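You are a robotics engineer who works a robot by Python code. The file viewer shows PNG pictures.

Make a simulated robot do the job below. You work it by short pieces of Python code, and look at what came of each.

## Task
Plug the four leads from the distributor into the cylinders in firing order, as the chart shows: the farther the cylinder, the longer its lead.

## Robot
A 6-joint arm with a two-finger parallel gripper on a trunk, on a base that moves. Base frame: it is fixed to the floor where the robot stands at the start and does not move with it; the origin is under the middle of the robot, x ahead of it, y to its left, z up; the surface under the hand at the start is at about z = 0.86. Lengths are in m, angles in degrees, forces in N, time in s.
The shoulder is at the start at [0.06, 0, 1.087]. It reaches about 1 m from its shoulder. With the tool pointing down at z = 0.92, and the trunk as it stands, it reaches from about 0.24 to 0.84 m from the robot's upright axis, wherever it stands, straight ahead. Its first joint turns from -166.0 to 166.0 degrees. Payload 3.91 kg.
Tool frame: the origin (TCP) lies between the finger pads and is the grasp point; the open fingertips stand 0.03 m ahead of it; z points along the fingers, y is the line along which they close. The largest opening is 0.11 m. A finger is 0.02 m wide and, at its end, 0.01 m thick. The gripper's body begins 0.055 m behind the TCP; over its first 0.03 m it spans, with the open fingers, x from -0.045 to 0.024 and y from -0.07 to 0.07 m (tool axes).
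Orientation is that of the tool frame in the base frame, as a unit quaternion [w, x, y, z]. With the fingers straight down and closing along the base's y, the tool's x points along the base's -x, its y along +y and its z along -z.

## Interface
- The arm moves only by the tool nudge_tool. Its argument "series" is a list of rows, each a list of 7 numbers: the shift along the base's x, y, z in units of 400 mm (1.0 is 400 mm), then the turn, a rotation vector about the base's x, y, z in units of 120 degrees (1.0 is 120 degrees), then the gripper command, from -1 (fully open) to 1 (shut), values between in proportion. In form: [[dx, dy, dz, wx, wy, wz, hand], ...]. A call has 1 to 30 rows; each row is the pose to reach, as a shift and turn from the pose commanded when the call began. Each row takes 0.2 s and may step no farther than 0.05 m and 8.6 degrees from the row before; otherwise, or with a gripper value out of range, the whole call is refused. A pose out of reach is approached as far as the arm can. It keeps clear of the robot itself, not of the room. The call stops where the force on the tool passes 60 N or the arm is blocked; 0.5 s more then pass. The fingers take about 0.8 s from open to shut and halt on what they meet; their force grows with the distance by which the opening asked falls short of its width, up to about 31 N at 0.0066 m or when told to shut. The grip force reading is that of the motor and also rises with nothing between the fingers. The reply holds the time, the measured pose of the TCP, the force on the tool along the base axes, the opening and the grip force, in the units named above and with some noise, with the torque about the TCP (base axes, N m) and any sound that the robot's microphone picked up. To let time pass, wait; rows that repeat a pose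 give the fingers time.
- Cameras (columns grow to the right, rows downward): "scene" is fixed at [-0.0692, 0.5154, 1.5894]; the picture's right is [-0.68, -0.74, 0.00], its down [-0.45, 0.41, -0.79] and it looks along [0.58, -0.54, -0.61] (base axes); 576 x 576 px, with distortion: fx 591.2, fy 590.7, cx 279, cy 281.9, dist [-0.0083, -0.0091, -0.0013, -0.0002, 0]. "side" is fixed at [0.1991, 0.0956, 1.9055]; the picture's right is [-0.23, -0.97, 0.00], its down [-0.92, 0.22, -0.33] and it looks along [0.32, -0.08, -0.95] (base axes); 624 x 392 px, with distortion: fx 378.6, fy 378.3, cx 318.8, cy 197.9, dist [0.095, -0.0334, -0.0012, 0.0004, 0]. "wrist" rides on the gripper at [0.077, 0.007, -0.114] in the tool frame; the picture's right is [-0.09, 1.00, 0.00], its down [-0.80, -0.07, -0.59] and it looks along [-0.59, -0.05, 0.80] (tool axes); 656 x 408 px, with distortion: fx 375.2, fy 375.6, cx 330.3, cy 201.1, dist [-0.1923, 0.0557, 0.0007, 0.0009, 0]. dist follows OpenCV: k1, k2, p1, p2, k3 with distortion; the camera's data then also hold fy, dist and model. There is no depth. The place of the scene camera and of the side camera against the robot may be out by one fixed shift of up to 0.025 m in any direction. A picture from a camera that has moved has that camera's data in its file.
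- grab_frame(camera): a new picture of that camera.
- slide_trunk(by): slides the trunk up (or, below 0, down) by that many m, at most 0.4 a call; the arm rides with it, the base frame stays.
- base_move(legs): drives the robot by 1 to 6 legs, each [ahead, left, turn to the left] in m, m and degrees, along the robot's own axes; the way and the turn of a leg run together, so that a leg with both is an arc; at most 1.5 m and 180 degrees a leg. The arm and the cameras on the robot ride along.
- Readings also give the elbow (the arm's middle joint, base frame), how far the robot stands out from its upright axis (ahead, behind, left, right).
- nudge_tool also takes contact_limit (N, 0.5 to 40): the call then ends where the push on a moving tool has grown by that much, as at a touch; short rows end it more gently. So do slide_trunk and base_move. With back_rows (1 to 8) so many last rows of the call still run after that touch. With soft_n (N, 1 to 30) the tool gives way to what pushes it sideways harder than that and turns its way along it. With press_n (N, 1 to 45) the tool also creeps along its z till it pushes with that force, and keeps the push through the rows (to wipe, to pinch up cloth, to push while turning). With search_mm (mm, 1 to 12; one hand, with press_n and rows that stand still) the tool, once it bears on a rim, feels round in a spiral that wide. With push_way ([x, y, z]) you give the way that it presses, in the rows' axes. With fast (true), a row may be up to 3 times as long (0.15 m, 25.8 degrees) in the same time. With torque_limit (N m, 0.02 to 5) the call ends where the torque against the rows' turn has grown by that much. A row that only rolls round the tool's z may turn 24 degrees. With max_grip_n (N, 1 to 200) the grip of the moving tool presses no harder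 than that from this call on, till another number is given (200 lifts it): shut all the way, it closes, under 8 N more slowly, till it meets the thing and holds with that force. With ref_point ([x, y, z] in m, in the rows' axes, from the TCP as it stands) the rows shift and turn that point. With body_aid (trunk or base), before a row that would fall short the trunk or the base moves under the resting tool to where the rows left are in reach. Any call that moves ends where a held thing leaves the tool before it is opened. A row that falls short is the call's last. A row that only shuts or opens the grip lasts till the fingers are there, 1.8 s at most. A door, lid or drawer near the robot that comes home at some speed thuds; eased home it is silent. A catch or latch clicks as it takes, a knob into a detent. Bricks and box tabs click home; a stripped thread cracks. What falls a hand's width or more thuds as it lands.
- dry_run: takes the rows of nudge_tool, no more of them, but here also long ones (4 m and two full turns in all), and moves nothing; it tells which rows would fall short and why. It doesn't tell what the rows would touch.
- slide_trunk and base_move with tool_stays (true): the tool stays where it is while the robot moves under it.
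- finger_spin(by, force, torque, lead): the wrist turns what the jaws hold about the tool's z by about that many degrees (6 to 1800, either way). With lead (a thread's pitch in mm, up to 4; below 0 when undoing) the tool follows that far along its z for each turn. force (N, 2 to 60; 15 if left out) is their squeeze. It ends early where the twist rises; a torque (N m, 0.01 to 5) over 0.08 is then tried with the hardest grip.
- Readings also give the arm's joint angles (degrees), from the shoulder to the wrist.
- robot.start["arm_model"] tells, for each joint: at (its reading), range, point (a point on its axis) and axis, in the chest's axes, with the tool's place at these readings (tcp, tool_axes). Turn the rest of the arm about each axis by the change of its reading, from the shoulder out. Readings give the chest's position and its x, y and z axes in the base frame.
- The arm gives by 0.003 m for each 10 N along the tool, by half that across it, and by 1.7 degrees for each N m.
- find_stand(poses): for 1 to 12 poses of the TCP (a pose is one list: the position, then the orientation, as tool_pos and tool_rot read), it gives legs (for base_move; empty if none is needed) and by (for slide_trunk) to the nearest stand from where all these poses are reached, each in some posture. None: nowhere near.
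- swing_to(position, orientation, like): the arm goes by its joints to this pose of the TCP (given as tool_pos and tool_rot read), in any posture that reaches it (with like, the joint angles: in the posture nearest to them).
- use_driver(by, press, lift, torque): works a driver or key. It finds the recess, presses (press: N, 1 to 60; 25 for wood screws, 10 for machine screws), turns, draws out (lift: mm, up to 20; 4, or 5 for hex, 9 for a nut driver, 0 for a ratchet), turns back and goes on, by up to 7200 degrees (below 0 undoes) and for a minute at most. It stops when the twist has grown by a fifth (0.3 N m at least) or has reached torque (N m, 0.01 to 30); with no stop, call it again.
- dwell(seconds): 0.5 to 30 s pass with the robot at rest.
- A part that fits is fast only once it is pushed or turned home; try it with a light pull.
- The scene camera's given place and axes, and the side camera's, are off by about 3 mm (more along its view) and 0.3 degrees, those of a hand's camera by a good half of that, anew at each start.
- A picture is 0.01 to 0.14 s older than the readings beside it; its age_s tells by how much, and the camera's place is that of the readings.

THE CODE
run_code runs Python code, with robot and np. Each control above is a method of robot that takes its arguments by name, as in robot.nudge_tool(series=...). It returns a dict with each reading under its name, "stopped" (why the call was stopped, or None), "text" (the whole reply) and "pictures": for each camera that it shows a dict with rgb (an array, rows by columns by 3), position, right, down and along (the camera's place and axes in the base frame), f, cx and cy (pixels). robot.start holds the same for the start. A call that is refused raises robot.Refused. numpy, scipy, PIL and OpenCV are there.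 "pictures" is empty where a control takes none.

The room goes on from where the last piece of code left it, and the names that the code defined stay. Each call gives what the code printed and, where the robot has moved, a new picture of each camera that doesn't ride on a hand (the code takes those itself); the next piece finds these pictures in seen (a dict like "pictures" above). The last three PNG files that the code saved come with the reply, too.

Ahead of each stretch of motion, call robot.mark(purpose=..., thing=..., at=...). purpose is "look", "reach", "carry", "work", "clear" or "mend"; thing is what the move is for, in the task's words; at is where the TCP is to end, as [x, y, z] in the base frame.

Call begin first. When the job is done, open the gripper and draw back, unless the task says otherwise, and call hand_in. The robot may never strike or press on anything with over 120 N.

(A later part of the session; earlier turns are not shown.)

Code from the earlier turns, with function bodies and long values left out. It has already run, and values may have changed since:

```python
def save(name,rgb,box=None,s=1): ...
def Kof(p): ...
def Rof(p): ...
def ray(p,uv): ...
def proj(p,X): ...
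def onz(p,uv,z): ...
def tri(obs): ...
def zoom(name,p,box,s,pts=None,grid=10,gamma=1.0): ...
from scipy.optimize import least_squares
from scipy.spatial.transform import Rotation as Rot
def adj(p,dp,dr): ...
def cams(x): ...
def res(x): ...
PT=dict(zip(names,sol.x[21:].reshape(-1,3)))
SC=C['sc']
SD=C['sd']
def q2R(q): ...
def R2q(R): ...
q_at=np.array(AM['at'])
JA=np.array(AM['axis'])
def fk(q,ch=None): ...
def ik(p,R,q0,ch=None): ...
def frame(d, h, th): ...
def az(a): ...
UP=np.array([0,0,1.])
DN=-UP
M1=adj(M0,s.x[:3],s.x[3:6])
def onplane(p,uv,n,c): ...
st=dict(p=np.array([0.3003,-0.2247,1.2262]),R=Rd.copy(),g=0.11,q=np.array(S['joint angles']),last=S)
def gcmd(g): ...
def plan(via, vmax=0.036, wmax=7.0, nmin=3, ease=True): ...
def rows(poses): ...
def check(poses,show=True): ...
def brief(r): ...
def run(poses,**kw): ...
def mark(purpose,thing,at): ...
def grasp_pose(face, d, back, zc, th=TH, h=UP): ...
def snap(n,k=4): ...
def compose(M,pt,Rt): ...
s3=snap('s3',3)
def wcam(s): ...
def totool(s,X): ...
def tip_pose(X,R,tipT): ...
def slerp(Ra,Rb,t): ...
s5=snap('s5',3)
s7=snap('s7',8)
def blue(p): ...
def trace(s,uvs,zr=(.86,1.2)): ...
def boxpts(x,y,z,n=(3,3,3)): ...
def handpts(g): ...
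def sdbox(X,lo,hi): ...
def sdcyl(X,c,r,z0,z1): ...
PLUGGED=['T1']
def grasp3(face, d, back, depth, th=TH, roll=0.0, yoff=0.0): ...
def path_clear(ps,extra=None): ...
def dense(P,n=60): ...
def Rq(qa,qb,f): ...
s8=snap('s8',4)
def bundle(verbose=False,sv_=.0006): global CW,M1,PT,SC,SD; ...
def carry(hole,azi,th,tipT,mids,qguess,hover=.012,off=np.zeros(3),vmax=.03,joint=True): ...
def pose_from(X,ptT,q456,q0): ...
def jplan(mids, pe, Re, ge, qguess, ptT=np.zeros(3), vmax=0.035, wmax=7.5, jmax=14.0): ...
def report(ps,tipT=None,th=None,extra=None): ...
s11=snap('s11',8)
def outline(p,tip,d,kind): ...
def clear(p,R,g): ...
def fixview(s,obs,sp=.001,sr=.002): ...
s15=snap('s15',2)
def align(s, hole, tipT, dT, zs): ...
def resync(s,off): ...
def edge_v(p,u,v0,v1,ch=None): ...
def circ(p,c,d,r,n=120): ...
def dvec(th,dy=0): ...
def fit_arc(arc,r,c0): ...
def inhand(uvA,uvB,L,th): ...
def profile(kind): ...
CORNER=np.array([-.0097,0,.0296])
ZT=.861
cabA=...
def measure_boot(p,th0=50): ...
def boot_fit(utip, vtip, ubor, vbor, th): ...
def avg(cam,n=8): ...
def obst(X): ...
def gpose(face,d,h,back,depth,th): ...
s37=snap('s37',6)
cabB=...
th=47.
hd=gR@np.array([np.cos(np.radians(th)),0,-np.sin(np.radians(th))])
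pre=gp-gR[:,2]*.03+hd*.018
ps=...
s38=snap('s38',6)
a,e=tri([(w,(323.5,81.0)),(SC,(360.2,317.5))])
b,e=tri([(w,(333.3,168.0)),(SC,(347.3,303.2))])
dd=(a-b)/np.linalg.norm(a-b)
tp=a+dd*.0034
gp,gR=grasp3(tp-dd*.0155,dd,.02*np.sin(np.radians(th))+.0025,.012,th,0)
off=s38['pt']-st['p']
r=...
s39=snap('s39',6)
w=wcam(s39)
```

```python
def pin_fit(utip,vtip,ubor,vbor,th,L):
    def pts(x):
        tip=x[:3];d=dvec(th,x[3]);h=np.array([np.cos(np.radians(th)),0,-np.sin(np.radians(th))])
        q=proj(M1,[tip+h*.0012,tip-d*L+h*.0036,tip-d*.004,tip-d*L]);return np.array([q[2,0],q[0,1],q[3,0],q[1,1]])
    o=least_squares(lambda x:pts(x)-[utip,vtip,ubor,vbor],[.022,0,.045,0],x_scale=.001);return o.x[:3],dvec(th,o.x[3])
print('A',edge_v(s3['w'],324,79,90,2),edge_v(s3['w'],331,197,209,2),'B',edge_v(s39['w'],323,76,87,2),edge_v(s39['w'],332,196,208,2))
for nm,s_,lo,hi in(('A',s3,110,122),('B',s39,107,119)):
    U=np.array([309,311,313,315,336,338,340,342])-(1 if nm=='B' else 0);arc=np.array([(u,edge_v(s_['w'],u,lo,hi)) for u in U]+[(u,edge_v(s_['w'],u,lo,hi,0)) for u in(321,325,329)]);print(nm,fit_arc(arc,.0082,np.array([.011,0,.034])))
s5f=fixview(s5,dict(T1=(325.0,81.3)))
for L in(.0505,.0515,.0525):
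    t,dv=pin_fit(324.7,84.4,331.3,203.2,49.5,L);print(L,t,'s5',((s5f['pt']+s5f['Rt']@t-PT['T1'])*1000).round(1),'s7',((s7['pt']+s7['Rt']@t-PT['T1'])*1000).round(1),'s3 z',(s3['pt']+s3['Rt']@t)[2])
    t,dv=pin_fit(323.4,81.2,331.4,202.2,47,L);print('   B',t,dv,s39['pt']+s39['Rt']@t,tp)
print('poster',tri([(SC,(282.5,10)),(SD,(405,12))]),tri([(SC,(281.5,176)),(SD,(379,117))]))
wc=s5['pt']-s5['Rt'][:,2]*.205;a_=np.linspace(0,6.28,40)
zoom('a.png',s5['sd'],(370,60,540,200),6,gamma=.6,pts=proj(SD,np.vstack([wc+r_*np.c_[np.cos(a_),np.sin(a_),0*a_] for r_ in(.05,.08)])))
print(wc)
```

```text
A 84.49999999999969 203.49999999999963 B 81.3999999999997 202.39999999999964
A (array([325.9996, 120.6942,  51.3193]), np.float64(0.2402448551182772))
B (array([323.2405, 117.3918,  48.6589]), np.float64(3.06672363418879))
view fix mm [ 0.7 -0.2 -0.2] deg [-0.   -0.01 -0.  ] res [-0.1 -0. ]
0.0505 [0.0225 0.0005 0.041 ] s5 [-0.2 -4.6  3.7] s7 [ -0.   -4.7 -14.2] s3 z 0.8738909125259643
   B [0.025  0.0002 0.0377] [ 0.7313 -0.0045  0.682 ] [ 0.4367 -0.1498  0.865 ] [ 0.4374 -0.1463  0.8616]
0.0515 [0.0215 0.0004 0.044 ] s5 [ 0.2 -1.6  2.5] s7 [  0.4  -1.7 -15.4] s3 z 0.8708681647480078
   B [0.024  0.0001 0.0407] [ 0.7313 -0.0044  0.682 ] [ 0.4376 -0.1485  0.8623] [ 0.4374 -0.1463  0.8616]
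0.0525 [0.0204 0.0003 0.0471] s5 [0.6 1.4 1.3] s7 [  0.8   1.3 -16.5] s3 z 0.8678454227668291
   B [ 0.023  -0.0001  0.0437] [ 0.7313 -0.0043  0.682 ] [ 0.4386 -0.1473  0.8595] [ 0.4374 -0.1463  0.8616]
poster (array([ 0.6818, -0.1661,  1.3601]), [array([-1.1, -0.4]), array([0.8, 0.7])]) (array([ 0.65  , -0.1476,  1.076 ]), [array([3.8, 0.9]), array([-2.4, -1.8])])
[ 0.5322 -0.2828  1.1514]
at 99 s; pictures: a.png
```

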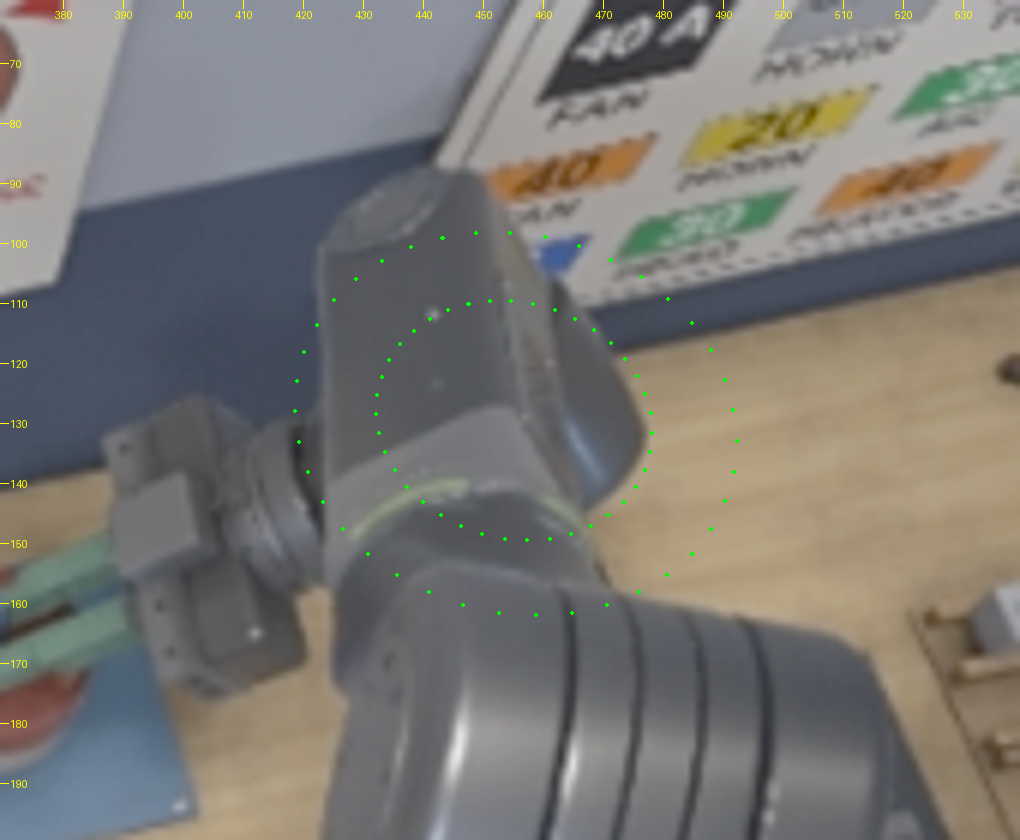

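```python
def axes_at(q):
    R=np.eye(3);A=[]
    for i in range(7):
        A.append(R@JA[i])
        if np.linalg.norm(JA[i])>.5: R=R@Rot.from_rotvec(JA[i]/np.linalg.norm(JA[i])*np.radians(q[i]-q_at[i])).as_matrix()
    return np.array(A)
for s_,cam,uv in((s8,SC,(177,275)),(s11,SC,(205,314)),(s5,SD,(433,94)),(s15,SC,(183,287))):
    q=np.array(s_['r']['joint angles']);wc=fk(q)[2][5];ax=axes_at(q)[5];o,dr=ray(cam,uv)
    t,res_,*_=np.linalg.lstsq(np.c_[ax,-dr],o-wc,rcond=None);print(t,np.sqrt(res_),ax)
def armpts(q,ch=None):
    P=fk(q,ch)[2];A=axes_at(q);wc=P[5];ax=A[5];fa=A[4];n=np.cross(ax,fa);a=np.linspace(0,2*np.pi,16,endpoint=False)
    ring=np.outer(np.cos(a),fa)+np.outer(np.sin(a),n);ring2=np.outer(np.cos(a),ax)+np.outer(np.sin(a),n)
    out=[wc+ax*k+ring*r_ for k,r_ in((.10,.035),(.075,.048),(.04,.05),(0,.05),(-.05,.05))]
    out+=[wc-fa*l+ax*o_+ring2*.055 for l,o_ in((.05,.05),(.1,.04),(.15,.02),(.2,0),(.3,0))]
    return np.vstack(out)
def path_clear(ps,extra=None):
    best={};q=st['q'].copy();ch=np.array(st['last']['chest position'])
    for i,(p,R,g) in enumerate(ps):
        q,_=ik(p,R,q,ch);Hs=handpts(max(g,.015))
        for nm,X in(('f',p+Hs[0]@R.T),('b',p+Hs[1]@R.T),('arm',armpts(q,ch))):
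            o=obst(X)
            if extra is not None:
                for k,c in extra.items(): o[k]=np.linalg.norm(X[:,None]-c[None],axis=2).min(1)-.0035
            for k in o:
                v=o[k].min()
                if v<best.get(nm+':'+k,(9,))[0]: best[nm+':'+k]=(v,i)
    print('closest',[(k,int(round(v[0]*1000)),v[1]) for k,v in sorted(best.items(),key=lambda a:a[1][0])[:8]])
LP=.0519
tipT,dT=pin_fit(323.4,81.4,331.4,202.4,47.3,LP);th=47.3;print(tipT)
for a in(250,255,260,265):
    R=frame(DN,az(a),th);print(a,end=' ');path_clear([(tip_pose(PT['T3']-UP*.0155,R,tipT),R,.016),(tip_pose(PT['T3']-UP*.0155,R,tipT),R,.022)],{'cabA':cabA})
zoom('a.png',s5['sd'],(370,60,540,200),6,gamma=.6,pts=proj(SD,armpts(np.array(s5['r']['joint angles']))))
```

```text
[0.097  0.7101] [0.0012] [-0.0434  0.9159  0.3989]
[0.0992 0.6449] [0.0024] [-0.7846  0.5758 -0.2295]
[0.0995 0.8778] [0.0014] [0.6238 0.4701 0.6242]
[0.1006 0.6592] [0.0026] [-0.4935  0.8632  0.1058]
[0.0235 0.     0.042 ]
250 closest [('f:plugT1', -2, 1), ('f:T3', 3, 0), ('f:cabA', 3, 1), ('f:T1', 9, 1), ('f:T4', 20, 1), ('f:dist', 22, 0), ('b:cabA', 26, 0), ('f:T2', 29, 0)]
255 closest [('f:plugT1', 0, 1), ('f:T3', 3, 0), ('f:cabA', 5, 1), ('f:T1', 9, 1), ('f:T4', 21, 1), ('f:dist', 22, 0), ('f:T2', 27, 0), ('b:cabA', 29, 0)]
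260 closest [('f:plugT1', 2, 1), ('f:T3', 3, 0), ('f:cabA', 5, 1), ('f:T1', 8, 1), ('f:T4', 21, 0), ('f:dist', 22, 0), ('f:T2', 26, 1), ('b:cabA', 32, 0)]
265 closest [('f:plugT1', 2, 1), ('f:T3', 3, 0), ('f:cabA', 6, 1), ('f:T1', 8, 1), ('arm:wall', 21, 1), ('f:T4', 22, 0), ('f:dist', 22, 0), ('f:T2', 24, 1)]
at 99 s; pictures: a.png
```

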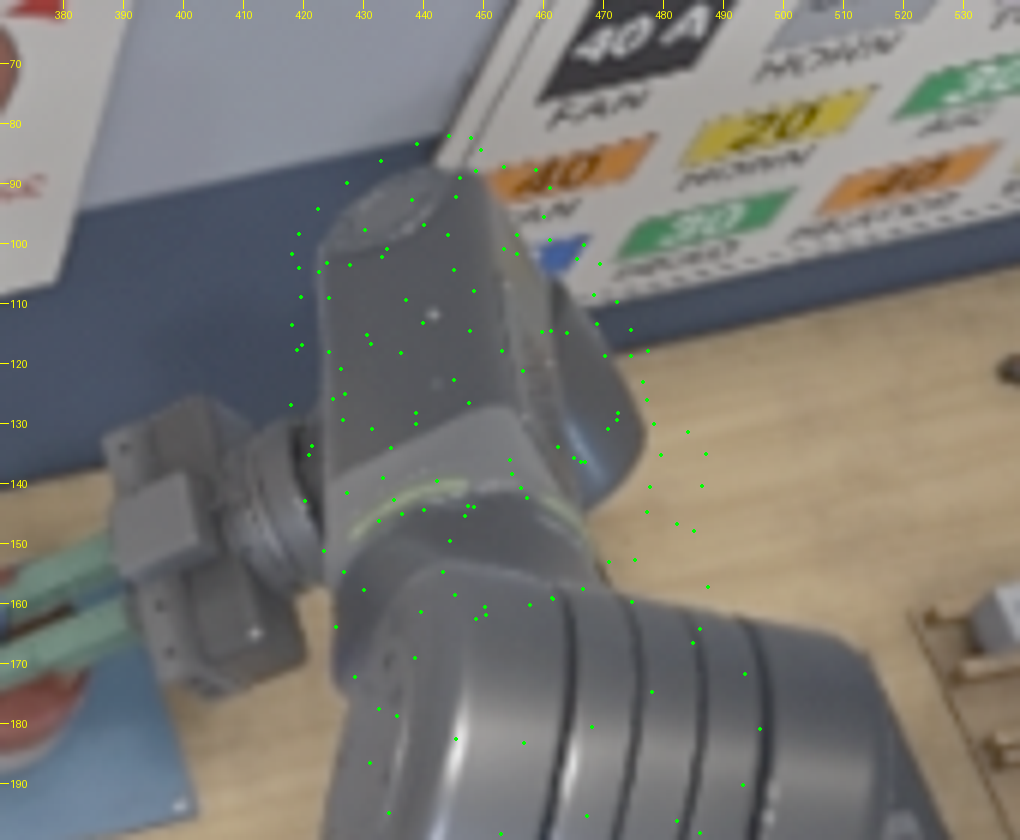

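```python
off=s39['pt']-st['p']
RI=frame(DN,az(263),th);pe=tip_pose(PT['T3']+UP*.009-off,RI,tipT)
t0=st['p']+st['R']@tipT
ps=jplan([(t0+[.004,0,.045],.1,0),([.475,-.143,.975],.5,0),([.54,-.142,.998],.85,0),([.581,-.132,.996],.98,0)],pe,RI,0.,[22,50,0,68,43,82,-120],tipT,vmax=.024,jmax=9,wmax=6)
report(ps,tipT,th,extra={'cabA':cabA})
```

```text
13 rows; q min [  17.   31.    0.   67.   20.   34. -120.] max [ 27.  48.   0. 104.  45.  84. -90.] end [  24.   48.    0.   67.   45.   84. -120.] max step [2. 4. 0. 6. 4. 7. 4.]
wrist min [ 0.4131 -0.2887  1.1162] max [ 0.5652 -0.1707  1.2079]
closest [('f:cabA', 9, 12), ('f:plugT1', 10, 12), ('f:table', 24, 0), ('b:T2', 28, 0), ('f:T3', 28, 12), ('arm:wall', 29, 12), ('b:dist', 31, 0), ('f:T1', 31, 12)]
[[   0.4374   -0.1486    0.8696    0.0086 -122.      -54.       20.       34.      -90.    ]
 [   0.4415   -0.1486    0.9086    0.0476 -119.      -58.       23.       39.      -93.    ]
 [   0.4578   -0.1452    0.9532    0.0699 -118.      -64.       28.       50.     -100.    ]
 [   0.4913   -0.1427    0.985     0.0486 -117.      -74.       35.       65.     -108.    ]
 [   0.539    -0.142     0.998     0.0258 -110.      -83.       41.       76.     -115.    ]
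 [   0.583    -0.127     0.9939    0.0227  -44.      -88.       45.       83.     -119.    ]
 [   0.5854   -0.1058    0.9819    0.0097 -137.      -90.       45.       84.     -120.    ]]
at 99 s; pictures: none, as the robot has not moved
```

```python
mark('carry','distributor end of the lead for cylinder 3 to the tower after 1',pe-UP*.0245)
r=run(ps)
s40=snap('s40',6)
w=wcam(s40);tw=s40['pt']+s40['Rt']@tipT;dw=s40['Rt']@dT;print((tw-PT['T3'])*1000,dw)
zoom('a.png',s40['w'],(250,10,450,230),5,gamma=.6,pts=np.vstack([outline(w,tw,dw,'p'),proj(w,[PT['T3'],PT['T4'],PT['T2']])]))
zoom('b.png',s40['sc'],(265,190,335,265),12,gamma=.6,pts=np.vstack([outline(SC,tw,dw,'p'),proj(SC,[PT['T3']])]))
```

```text
t 102.3 stop None pos [0.5851, -0.1205, 1.0273] err mm [ 1.5  0.2 -0.3] deg [ 0.15 -0.23 -0.18] F [0.2, -0.7, -0.3] T [-0.05, -0.05, 0.0] gap 0.0153 gf 31.0 q [23.5, 48.1, 0.0, 67.8, 45.5, 83.5, -119.9]
  > joints allow a turn about the tool's z of: [290.0, -50.0]
cam-implied tool - cmd: mm [-0.8  0.2  0.7] deg [ 0.08 -0.35 -0.21]
[-1.2807 -0.4009 10.3394] [ 0.0101  0.0009 -0.9999]
at 102 s; pictures: scene, side, a.png, b.png
```

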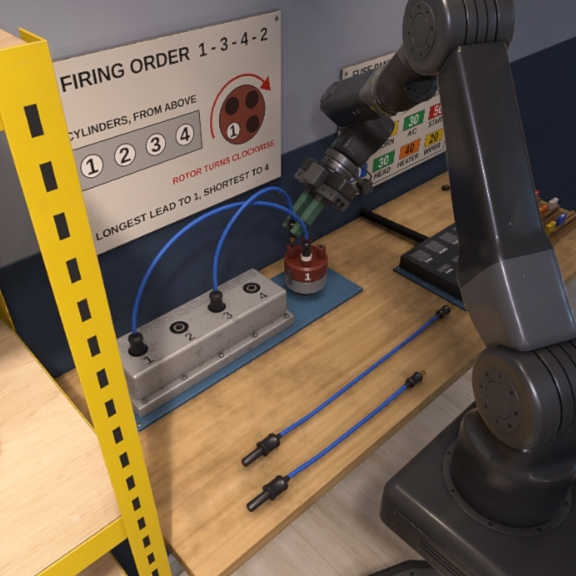

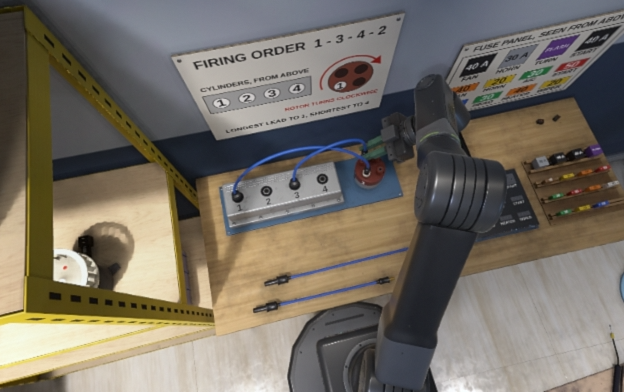

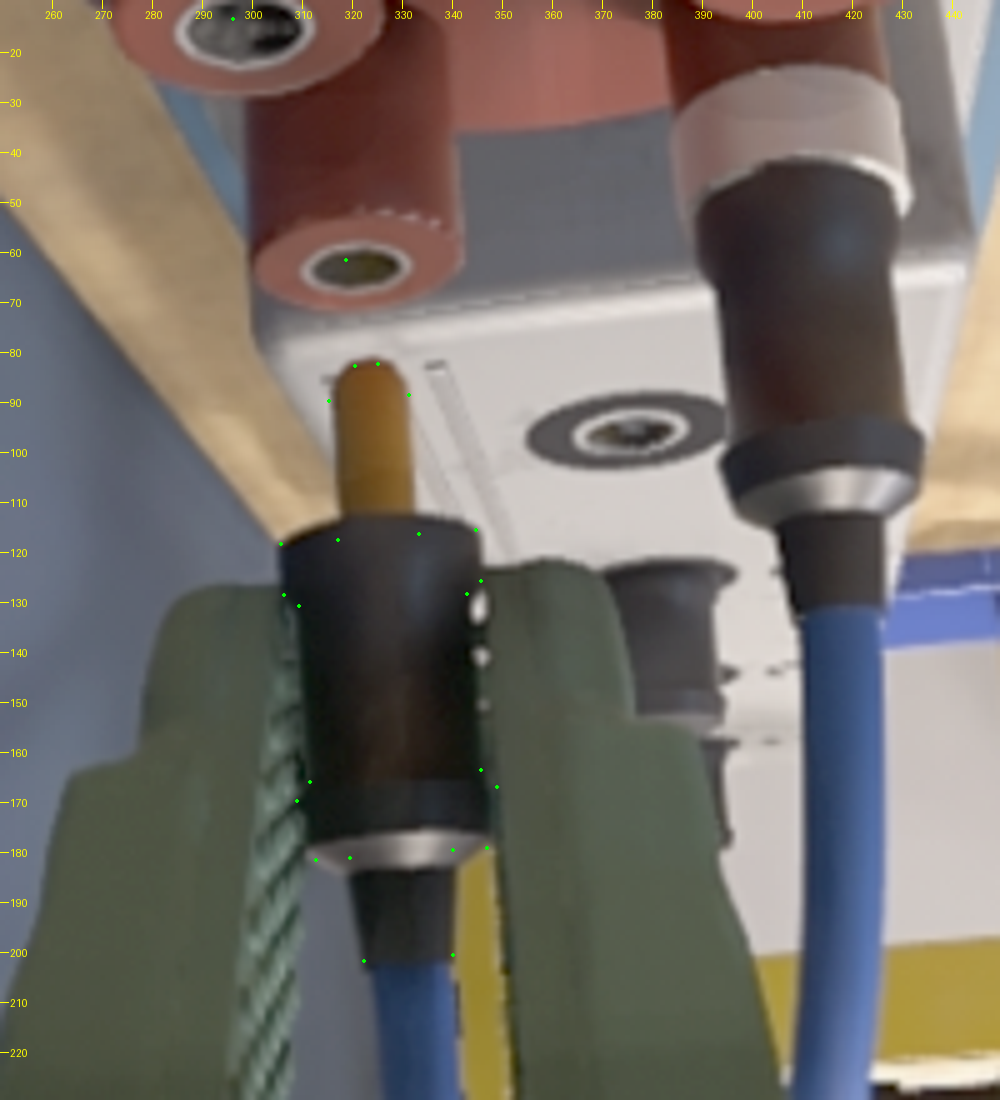

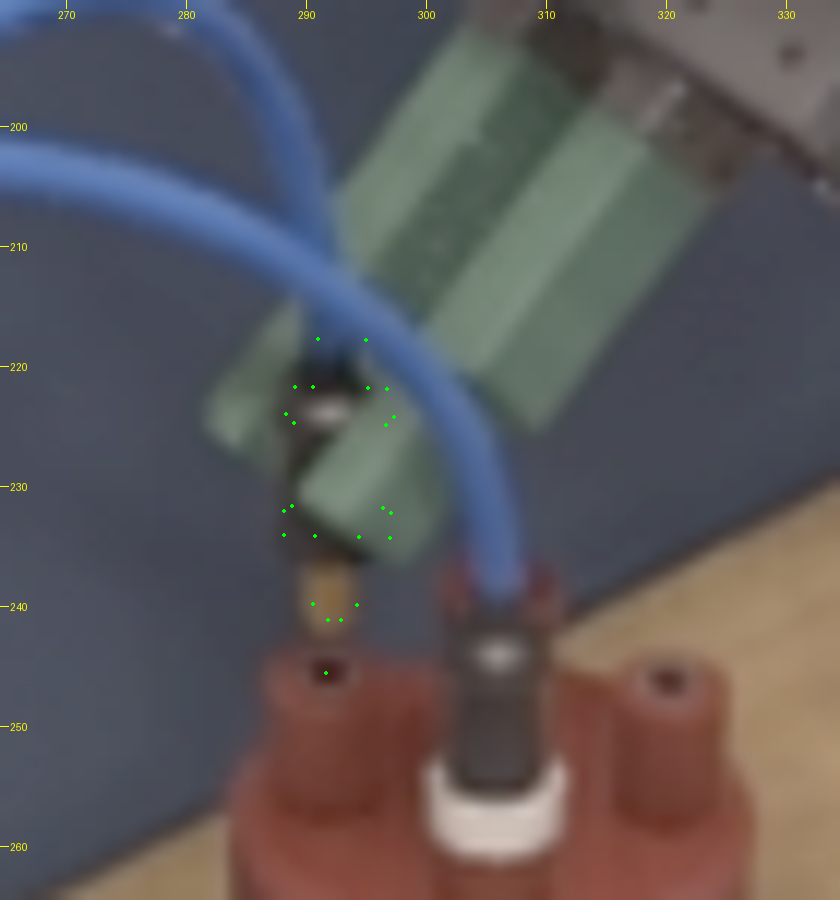

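```python
s40f=fixview(s40,dict(T3=(320.5,63.1),T4=(298.4,15.4),C4=(375.7,95.8)));w=wcam(s40f)
a,e=tri([(w,(323.6,88.8)),(SC,(291.8,240.3))]);tw=s40f['pt']+s40f['Rt']@tipT;print('tri',(a-UP*.0034-PT['T3'])*1000,e,'model',(tw-PT['T3'])*1000)
tipT2=(tipT+totool(s40f,a-UP*.0034))/2
ps=align(s40f,PT['T3'],tipT2,dT,[.006,.003,.001,-.001,-.003])
mark('work','press the lead for cylinder 3 into its tower',ps[-1][0]-UP*.0125)
r=run(ps,contact_limit=5)
s41=snap('s41',2);tw=s41['pt']+s41['Rt']@tipT2;print((tw-PT['T3'])*1000)
zoom('a.png',s41['w'],(280,50,370,140),8,gamma=.6)
```

```text
view fix mm [ 0.7 -0.4 -0.7] deg [ 0.01 -0.02 -0.05] res [ 0.2 -0.1 -0.1 -0.  -0.3  0.1]
tri [-0.4758  0.3315  8.7488] [array([-0.1,  0.2]), array([0., 0.])] model [-0.5503 -0.7625  9.6419]
tip - hole mm [-0.5 -0.2  9.2] lean deg [-0.1  0.6  0. ]
t 103.7 stop None pos [0.5866, -0.1205, 1.0155] err mm [ 2.  -0.1  0. ] deg [ 0.33 -0.04 -0.18] F [-0.5, -0.4, 0.7] T [-0.02, 0.02, 0.01] gap 0.0153 gf 31.3 q [23.3, 49.4, 0.0, 67.5, 45.3, 83.1, -119.9]
  > joints allow a turn about the tool's z of: [290.0, -50.0]
cam-implied tool - cmd: mm [1.2 0.4 0.2] deg [ 0.04 -0.22 -0.24]
[ 1.1709  0.5235 -2.7859]
at 104 s; pictures: scene, side, a.png
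```

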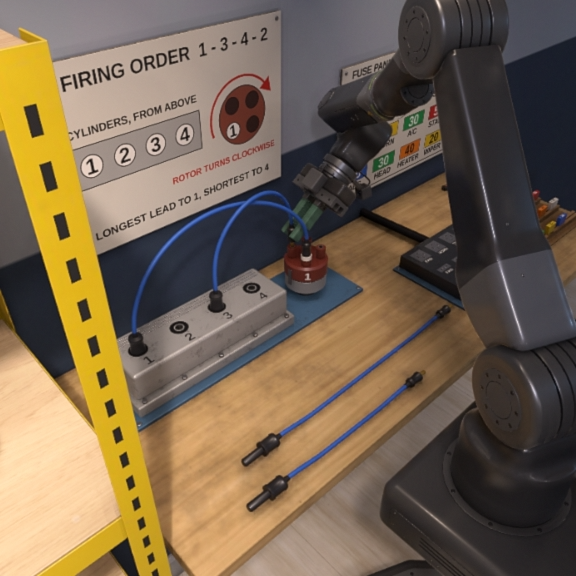

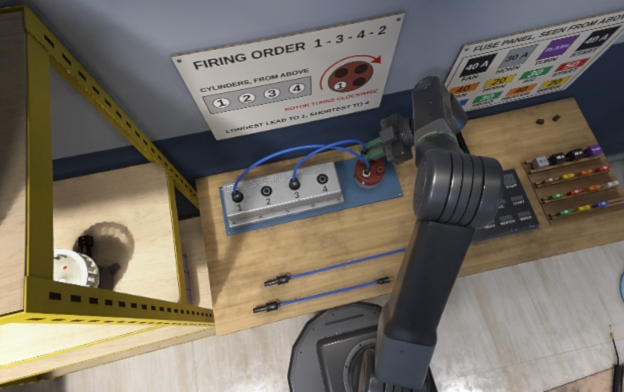

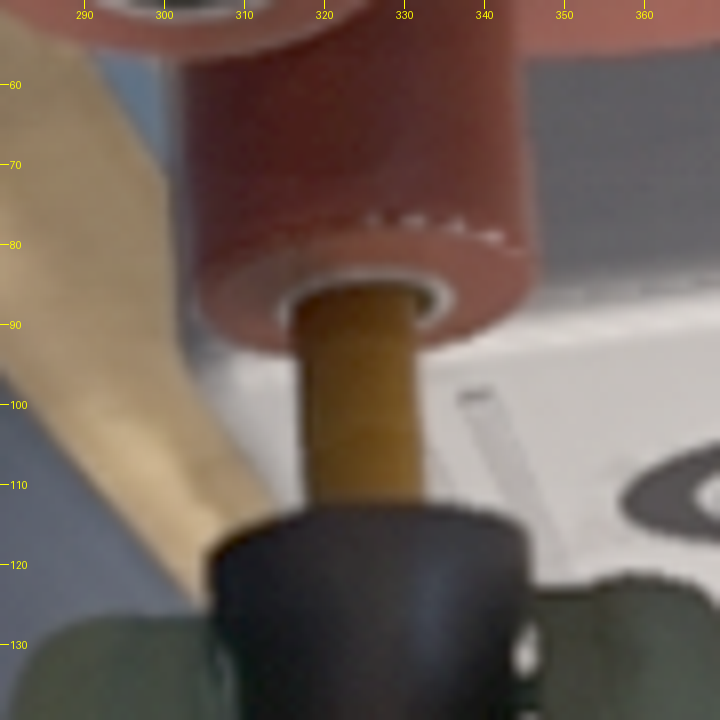

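```python
def pull(thing,extra=.0015):
    fz=st['last']['contact_force'][2];p_a=st['p'].copy();u=fz*.00035+extra
    mark('work','light pull on '+thing,p_a+UP*u)
    return run([(p_a+UP*z,st['R'],0.) for z in (u*.55,u,u)])
p_a=st['p']+np.array([-.0004,0,0]);R_=st['R']
r=run([(p_a-UP*z,R_,0.) for z in (.003,.006,.009,.012,.0145,.0165,.018)],contact_limit=24)
if 'snap' in r['text']: r=pull('the lead for cylinder 3 at its tower')
s42=snap('s42',6);tw=s42['pt']+s42['Rt']@tipT2;print((tw-PT['T3'])*1000)
zoom('a.png',s42['w'],(260,60,460,230),5,gamma=.6)
```

```text
t 105.3 stop None pos [0.586, -0.1191, 1.0023] err mm [1.8 1.3 4.8] deg [ 0.68 -0.21 -0.25] F [-1.5, 0.9, 13.6] T [0.24, -0.01, 0.04] gap 0.0153 gf 31.3 q [23.6, 50.9, 0.0, 67.5, 45.8, 82.4, -121.3]
  > joints allow a turn about the tool's z of: [290.0, -50.0]
  > heard: snap
t 106.0 stop None pos [0.5862, -0.1188, 1.0024] err mm [ 2.   1.6 -1.3] deg [ 0.26  0.04 -0.15] F [-2.6, 0.3, -2.4] T [0.02, 0.0, 0.01] gap 0.0153 gf 31.2 q [23.4, 50.7, 0.0, 67.7, 45.4, 82.2, -120.9]
  > joints allow a turn about the tool's z of: [290.0, -50.0]
cam-implied tool - cmd: mm [ 0.3 -0.9 -2.8] deg [ 0.14  0.01 -0.22]
[ -0.2437  -0.7507 -17.5247]
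at 106 s; pictures: scene, side, a.png
```

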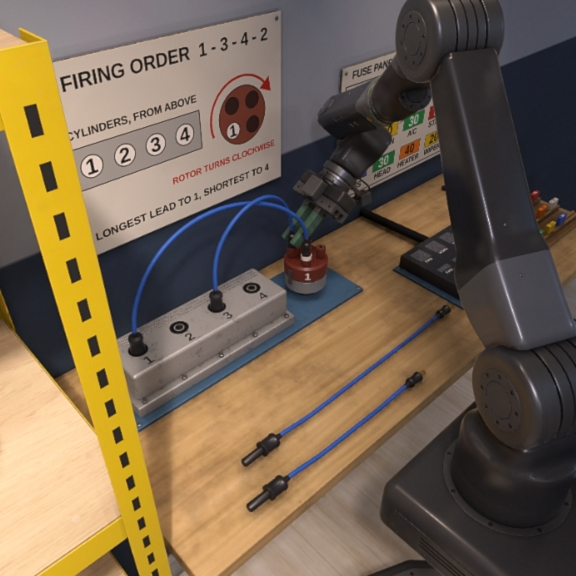

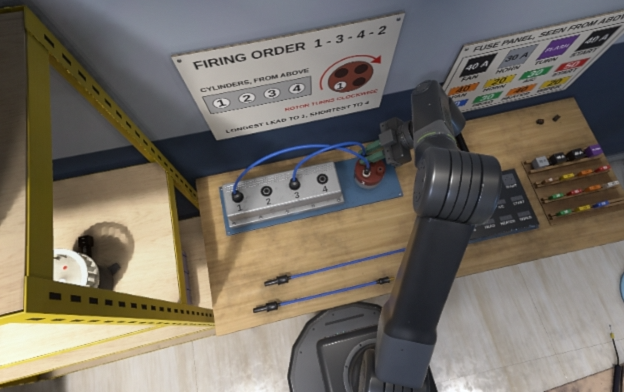

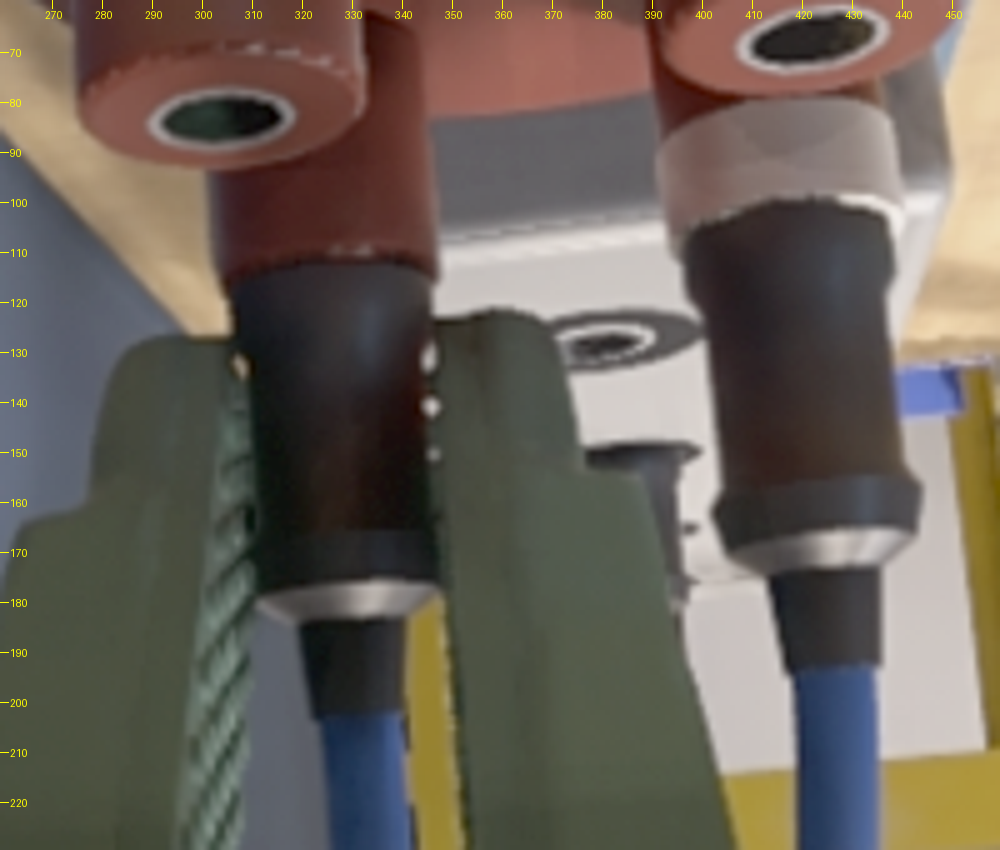

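```python
PLUGGED.append('T3')
p_a=st['p']-UP*.001
mark('clear','distributor end of the lead for cylinder 3',p_a-st['R'][:,2]*.04)
r=run([(p_a,st['R'],0.),(p_a,st['R'],.0215)])
s43=snap('s43',6);st['p']=s43['pt'].copy();st['R']=s43['Rt'].copy()
zoom('a.png',s43['sc'],(120,170,340,370),5,gamma=.7)
zoom('b.png',s43['sd'],(220,125,400,215),6,gamma=.7)
trace(s43,[(140,290),(160,247),(185,220),(215,205),(285,206),(298,217)],(1.0,1.2));print()
trace(s43,[(214,270),(217,245),(228,220),(250,201),(270,196),(284,201)],(1.0,1.2))
```

```text
t 106.9 stop None pos [0.5863, -0.1194, 1.0025] err mm [ 2.1  1.  -0.2] deg [ 0.26  0.11 -0.3 ] F [0.9, 0.2, -0.8] T [0.01, 0.04, 0.0] gap 0.0213 gf 0.0 q [23.4, 50.7, 0.0, 67.6, 45.3, 82.2, -120.9]
  > joints allow a turn about the tool's z of: [290.0, -50.0]
cam-implied tool - cmd: mm [ 0.8 -0.9 -1.5] deg [ 0.11  0.04 -0.21]
(140, 290) [[0.591, 0.212, 1.033], [0.575, 0.22, 1.046], [0.55, 0.232, 1.067]]
(160, 247) [[0.579, 0.174, 1.101], [0.495, 0.221, 1.164]]
(185, 220) [[0.58, 0.125, 1.127]]
(215, 205) [[0.583, 0.066, 1.128]]
(285, 206) [[0.588, -0.089, 1.063], [0.559, -0.062, 1.086]]
(298, 217) [[0.553, -0.087, 1.057]]

(214, 270) [[0.578, 0.082, 1.013]]
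(217, 245) [[0.64, 0.027, 1.007]]
(228, 220) [[0.605, 0.026, 1.074], [0.554, 0.064, 1.113], [0.525, 0.086, 1.135]]
(250, 201) [[0.576, 0.001, 1.113]]
(270, 196) [[0.581, -0.047, 1.102], [0.565, -0.033, 1.114]]
(284, 201) [[0.585, -0.083, 1.077], [0.556, -0.057, 1.099]]
at 107 s; pictures: scene, side, a.png, b.png
```

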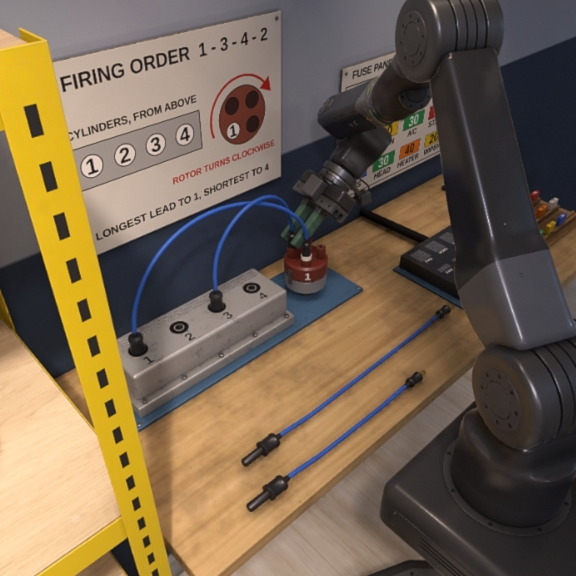

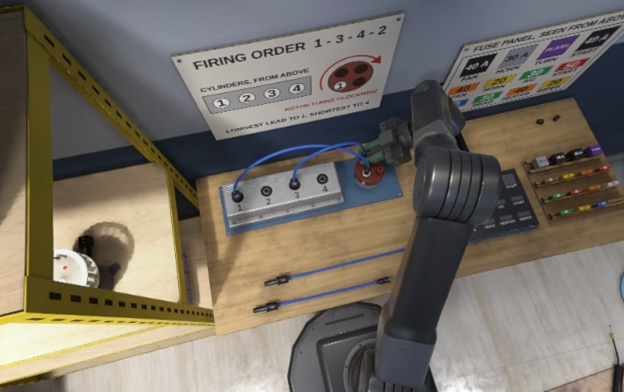

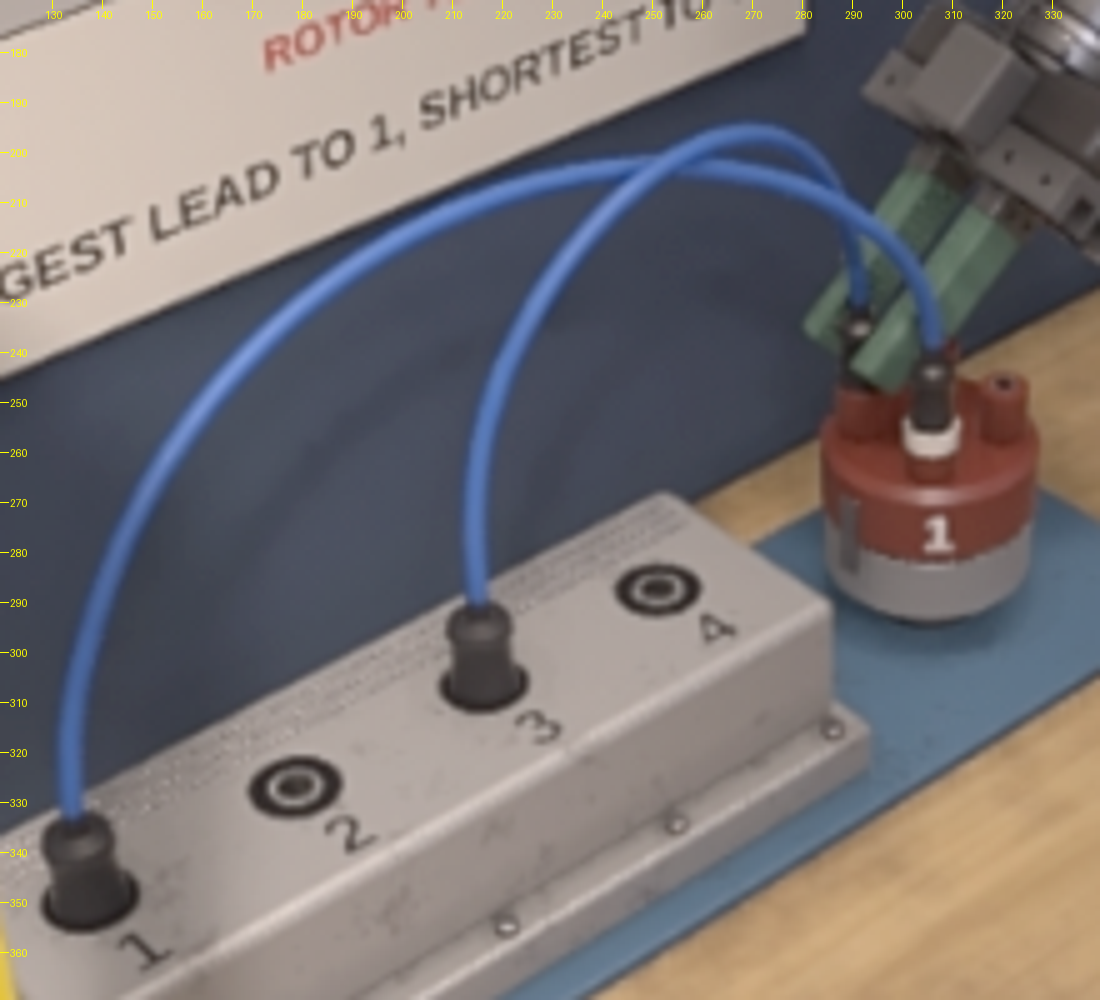

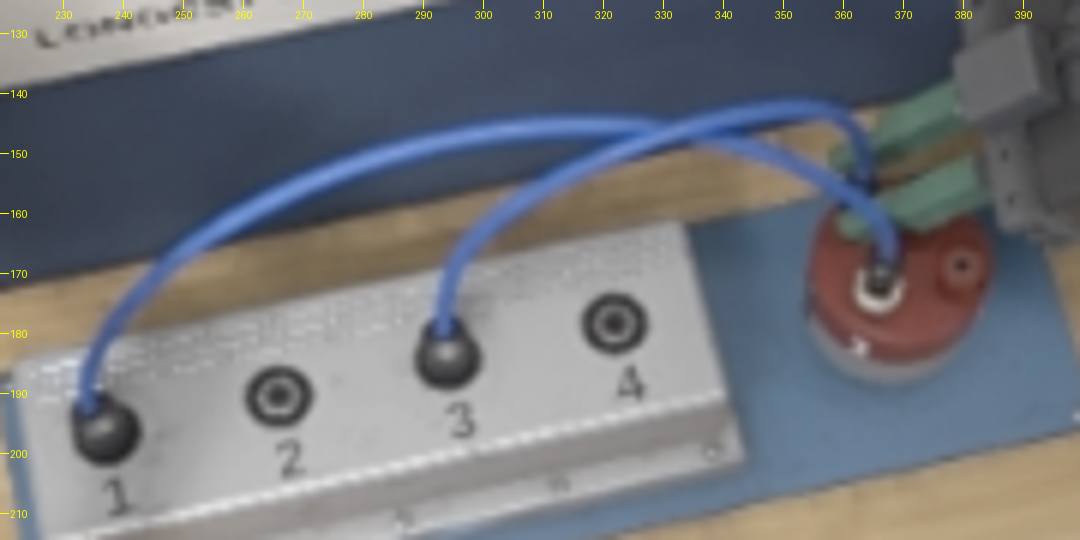

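```python
cabA=dense([PT['T1']+UP*.036,[.553,-.087,1.057],[.559,-.062,1.086],[.577,0,1.112],[.583,.066,1.128],[.58,.125,1.127],[.579,.174,1.101],[.575,.22,1.046],PT['C1']+UP*.038],90)
cabB=dense([PT['T3']+UP*.036,[.586,-.097,1.05],[.585,-.08,1.079],[.581,-.047,1.102],[.574,.001,1.113],[.567,.05,1.095],[.568,.08,1.04],PT['C3']+UP*.038],70)
EX={'cabA':cabA,'cabB':cabB}
d=PT['Dbt']-PT['Db'];d[2]=0;d/=np.linalg.norm(d)
face=PT['Db']+d*.0378
gp,gR=grasp_pose(face,d,.0178,ZT,50)
pre=gp+UP*.04-gR[:,2]*.012
ps=jplan([(st['p']-st['R'][:,2]*.04+np.array([0,-.004,.002]),.0,.0215),([.5,-.165,1.05],(.15,.25,.15),.03),([.38,-.03,1.02],(.5,.7,.55),.04),([.3,.13,.97],(.85,.95,.88),.04)],pre,gR,.04,[-12,42,0,126,88,45,20],vmax=.044,wmax=8)
report(ps,extra=EX);print(robot.dry_run(series=rows(ps+[(gp,gR,.036)]))['text'])
```

```text
26 rows; q min [ -19.   20.    0.   68.   45.   38. -121.] max [ 36.  50.   0. 128.  83.  82.  34.] end [-19.  34.   0. 125.  83.  38.  34.] max step [7. 3. 0. 5. 2. 2. 8.]
wrist min [ 0.261  -0.3024  1.0961] max [0.562 0.065 1.189]
closest [('f:plugT3', 0, 0), ('f:cabB', 8, 0), ('f:plugT1', 8, 0), ('f:cabA', 9, 0), ('f:T3', 12, 0), ('f:T1', 17, 0), ('f:T4', 20, 0), ('f:T2', 24, 0)]
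every row is in reach
at 107 s; pictures: scene, side
```

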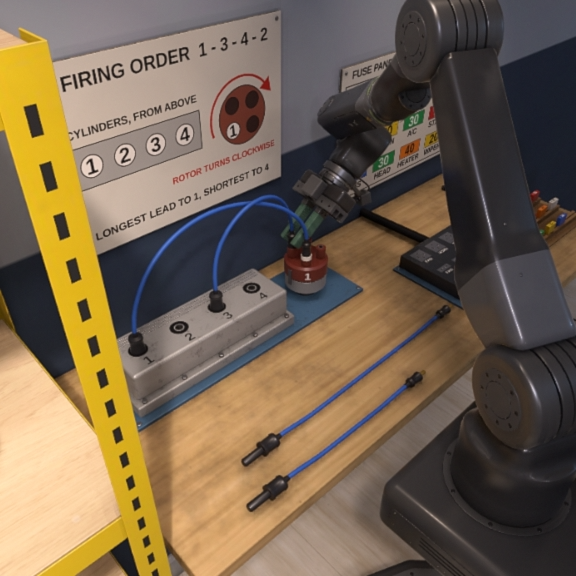

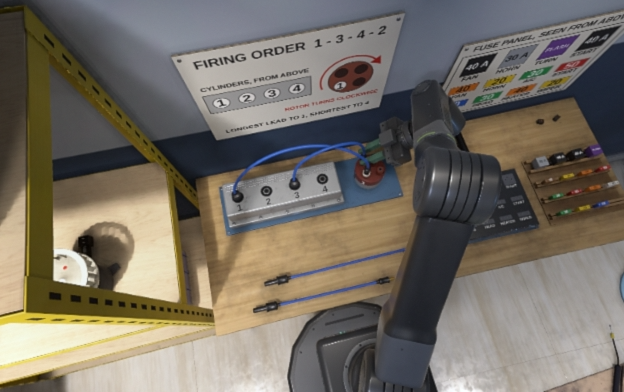

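```python
def retreat_then(mids,pe,Re,ge,qg,dist=(.008,.022,.04),**kw):
    p0,R0,g0=st['p'].copy(),st['R'].copy(),st['g'];u=-R0[:,2]
    first=[(p0+u*k,R0,g0) for k in dist]
    sv=dict(st);st['p']=first[-1][0];rest=jplan(mids,pe,Re,ge,qg,**kw);st.update(sv)
    return first+rest
ps=retreat_then([([.505,-.175,1.05],(.15,.25,.15),.03),([.38,-.03,1.02],(.5,.7,.55),.04),([.3,.13,.97],(.85,.95,.88),.04)],pre,gR,.04,[-12,42,0,126,88,45,20],vmax=.044,wmax=8)
report(ps,extra=EX)
mark('reach','boot of the shortest lead',gp)
r=run(ps)
s44=snap('s44',4);w=wcam(s44)
tip0=PT['Db']+d*.0728;tip0[2]=.8725
zoom('b.png',s44['w'],(240,20,420,230),4,gamma=.6,pts=outline(w,tip0,d,'b'))
```

```text
28 rows; q min [ -19.   21.    0.   65.   44.   38. -121.] max [ 36.  51.   0. 128.  83.  87.  34.] end [-19.  34.   0. 125.  83.  38.  34.] max step [7. 3. 0. 4. 3. 3. 8.]
wrist min [ 0.2623 -0.3129  1.0961] max [0.5669 0.065  1.1877]
closest [('f:plugT3', 2, 0), ('f:plugT1', 6, 0), ('f:cabA', 7, 0), ('f:T3', 8, 0), ('f:cabB', 8, 1), ('f:T1', 13, 0), ('f:T4', 20, 0), ('f:T2', 23, 0)]
t 113.6 stop None pos [0.2781, 0.1973, 0.941] err mm [2.6 0.5 1.9] deg [-0.16  0.07  0.12] F [1.0, 0.6, 0.3] T [0.01, 0.02, -0.02] gap 0.0392 gf 0.0 q [-19.7, 32.7, 0.0, 124.4, 80.8, 37.5, 37.2]
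  > joints allow a turn about the tool's z of: [130.0, -210.0]
cam-implied tool - cmd: mm [0.4 0.8 3.6] deg [-0.2   0.17  0.26]
at 114 s; pictures: scene, side, b.png
```

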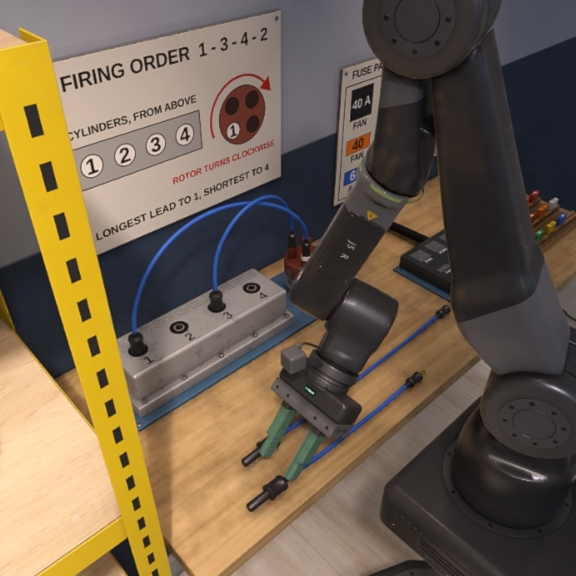

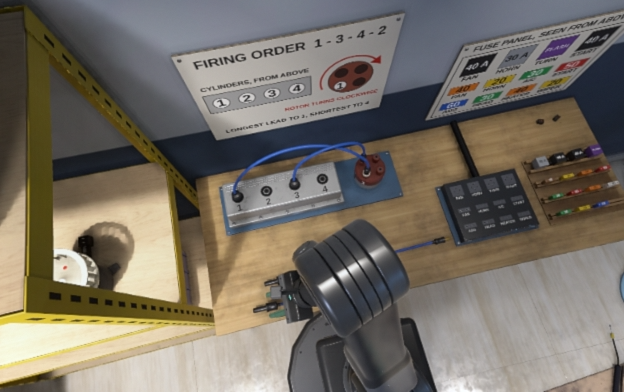

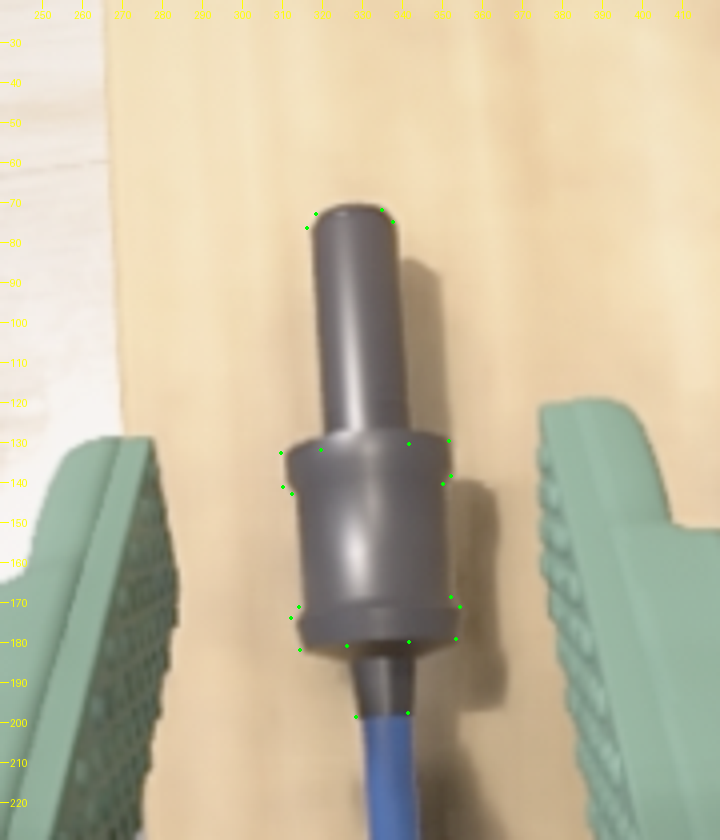

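```python
tw=onz(w,(327.8,72.3),.872);bw=onz(w,(336.0,198.3),.8723);d=tw-bw;d[2]=0;print(np.linalg.norm(d));d/=np.linalg.norm(d)
face=tw-d*.035
gp,gR=grasp_pose(face,d,.0178,.8607,50)
off=s44['pt']-st['p'];off[2]=.0026
r=run(plan([(gp-off+UP*.018,gR,.037),(gp-off,gR,.035)],vmax=.014))
s45=snap('s45',2);print('corner',s45['pt']+s45['Rt']@CORNER)
fz=r['contact_force'][2]
if np.linalg.norm(r['contact_force'])<8:
    r=run([(st['p']+UP*np.clip(fz*.0003-.0004,-.0004,.002),gR,0.)]*2)
s46=snap('s46',6);w=s46['w']
print('tip',edge_v(w,321,32,48),'border',edge_v(w,331,200,216,2))
zoom('a.png',w,(270,25,390,225),5,gamma=.6)
```

```text
0.07313594597404942
t 115.7 stop None pos [0.2774, 0.2039, 0.8894] err mm [ 1.7 -0.1  2.4] deg [ 0.1  -0.04  0.25] F [1.7, -0.8, 8.2] T [0.08, -0.08, 0.01] gap 0.0348 gf 0.5 q [-17.3, 45.9, 0.0, 123.5, 95.1, 37.9, 16.5]
  > joints allow a turn about the tool's z of: [150.0, -180.0]
cam-implied tool - cmd: mm [-0.3  0.4  2.4] deg [ 0.06 -0.07  0.27]
corner [0.2756 0.216  0.8605]
cam-implied tool - cmd: mm [-0.3  0.4  2.4] deg [ 0.06 -0.07  0.27]
tip 39.60000000000011 border 209.39999999999947
at 116 s; pictures: scene, side, a.png
```

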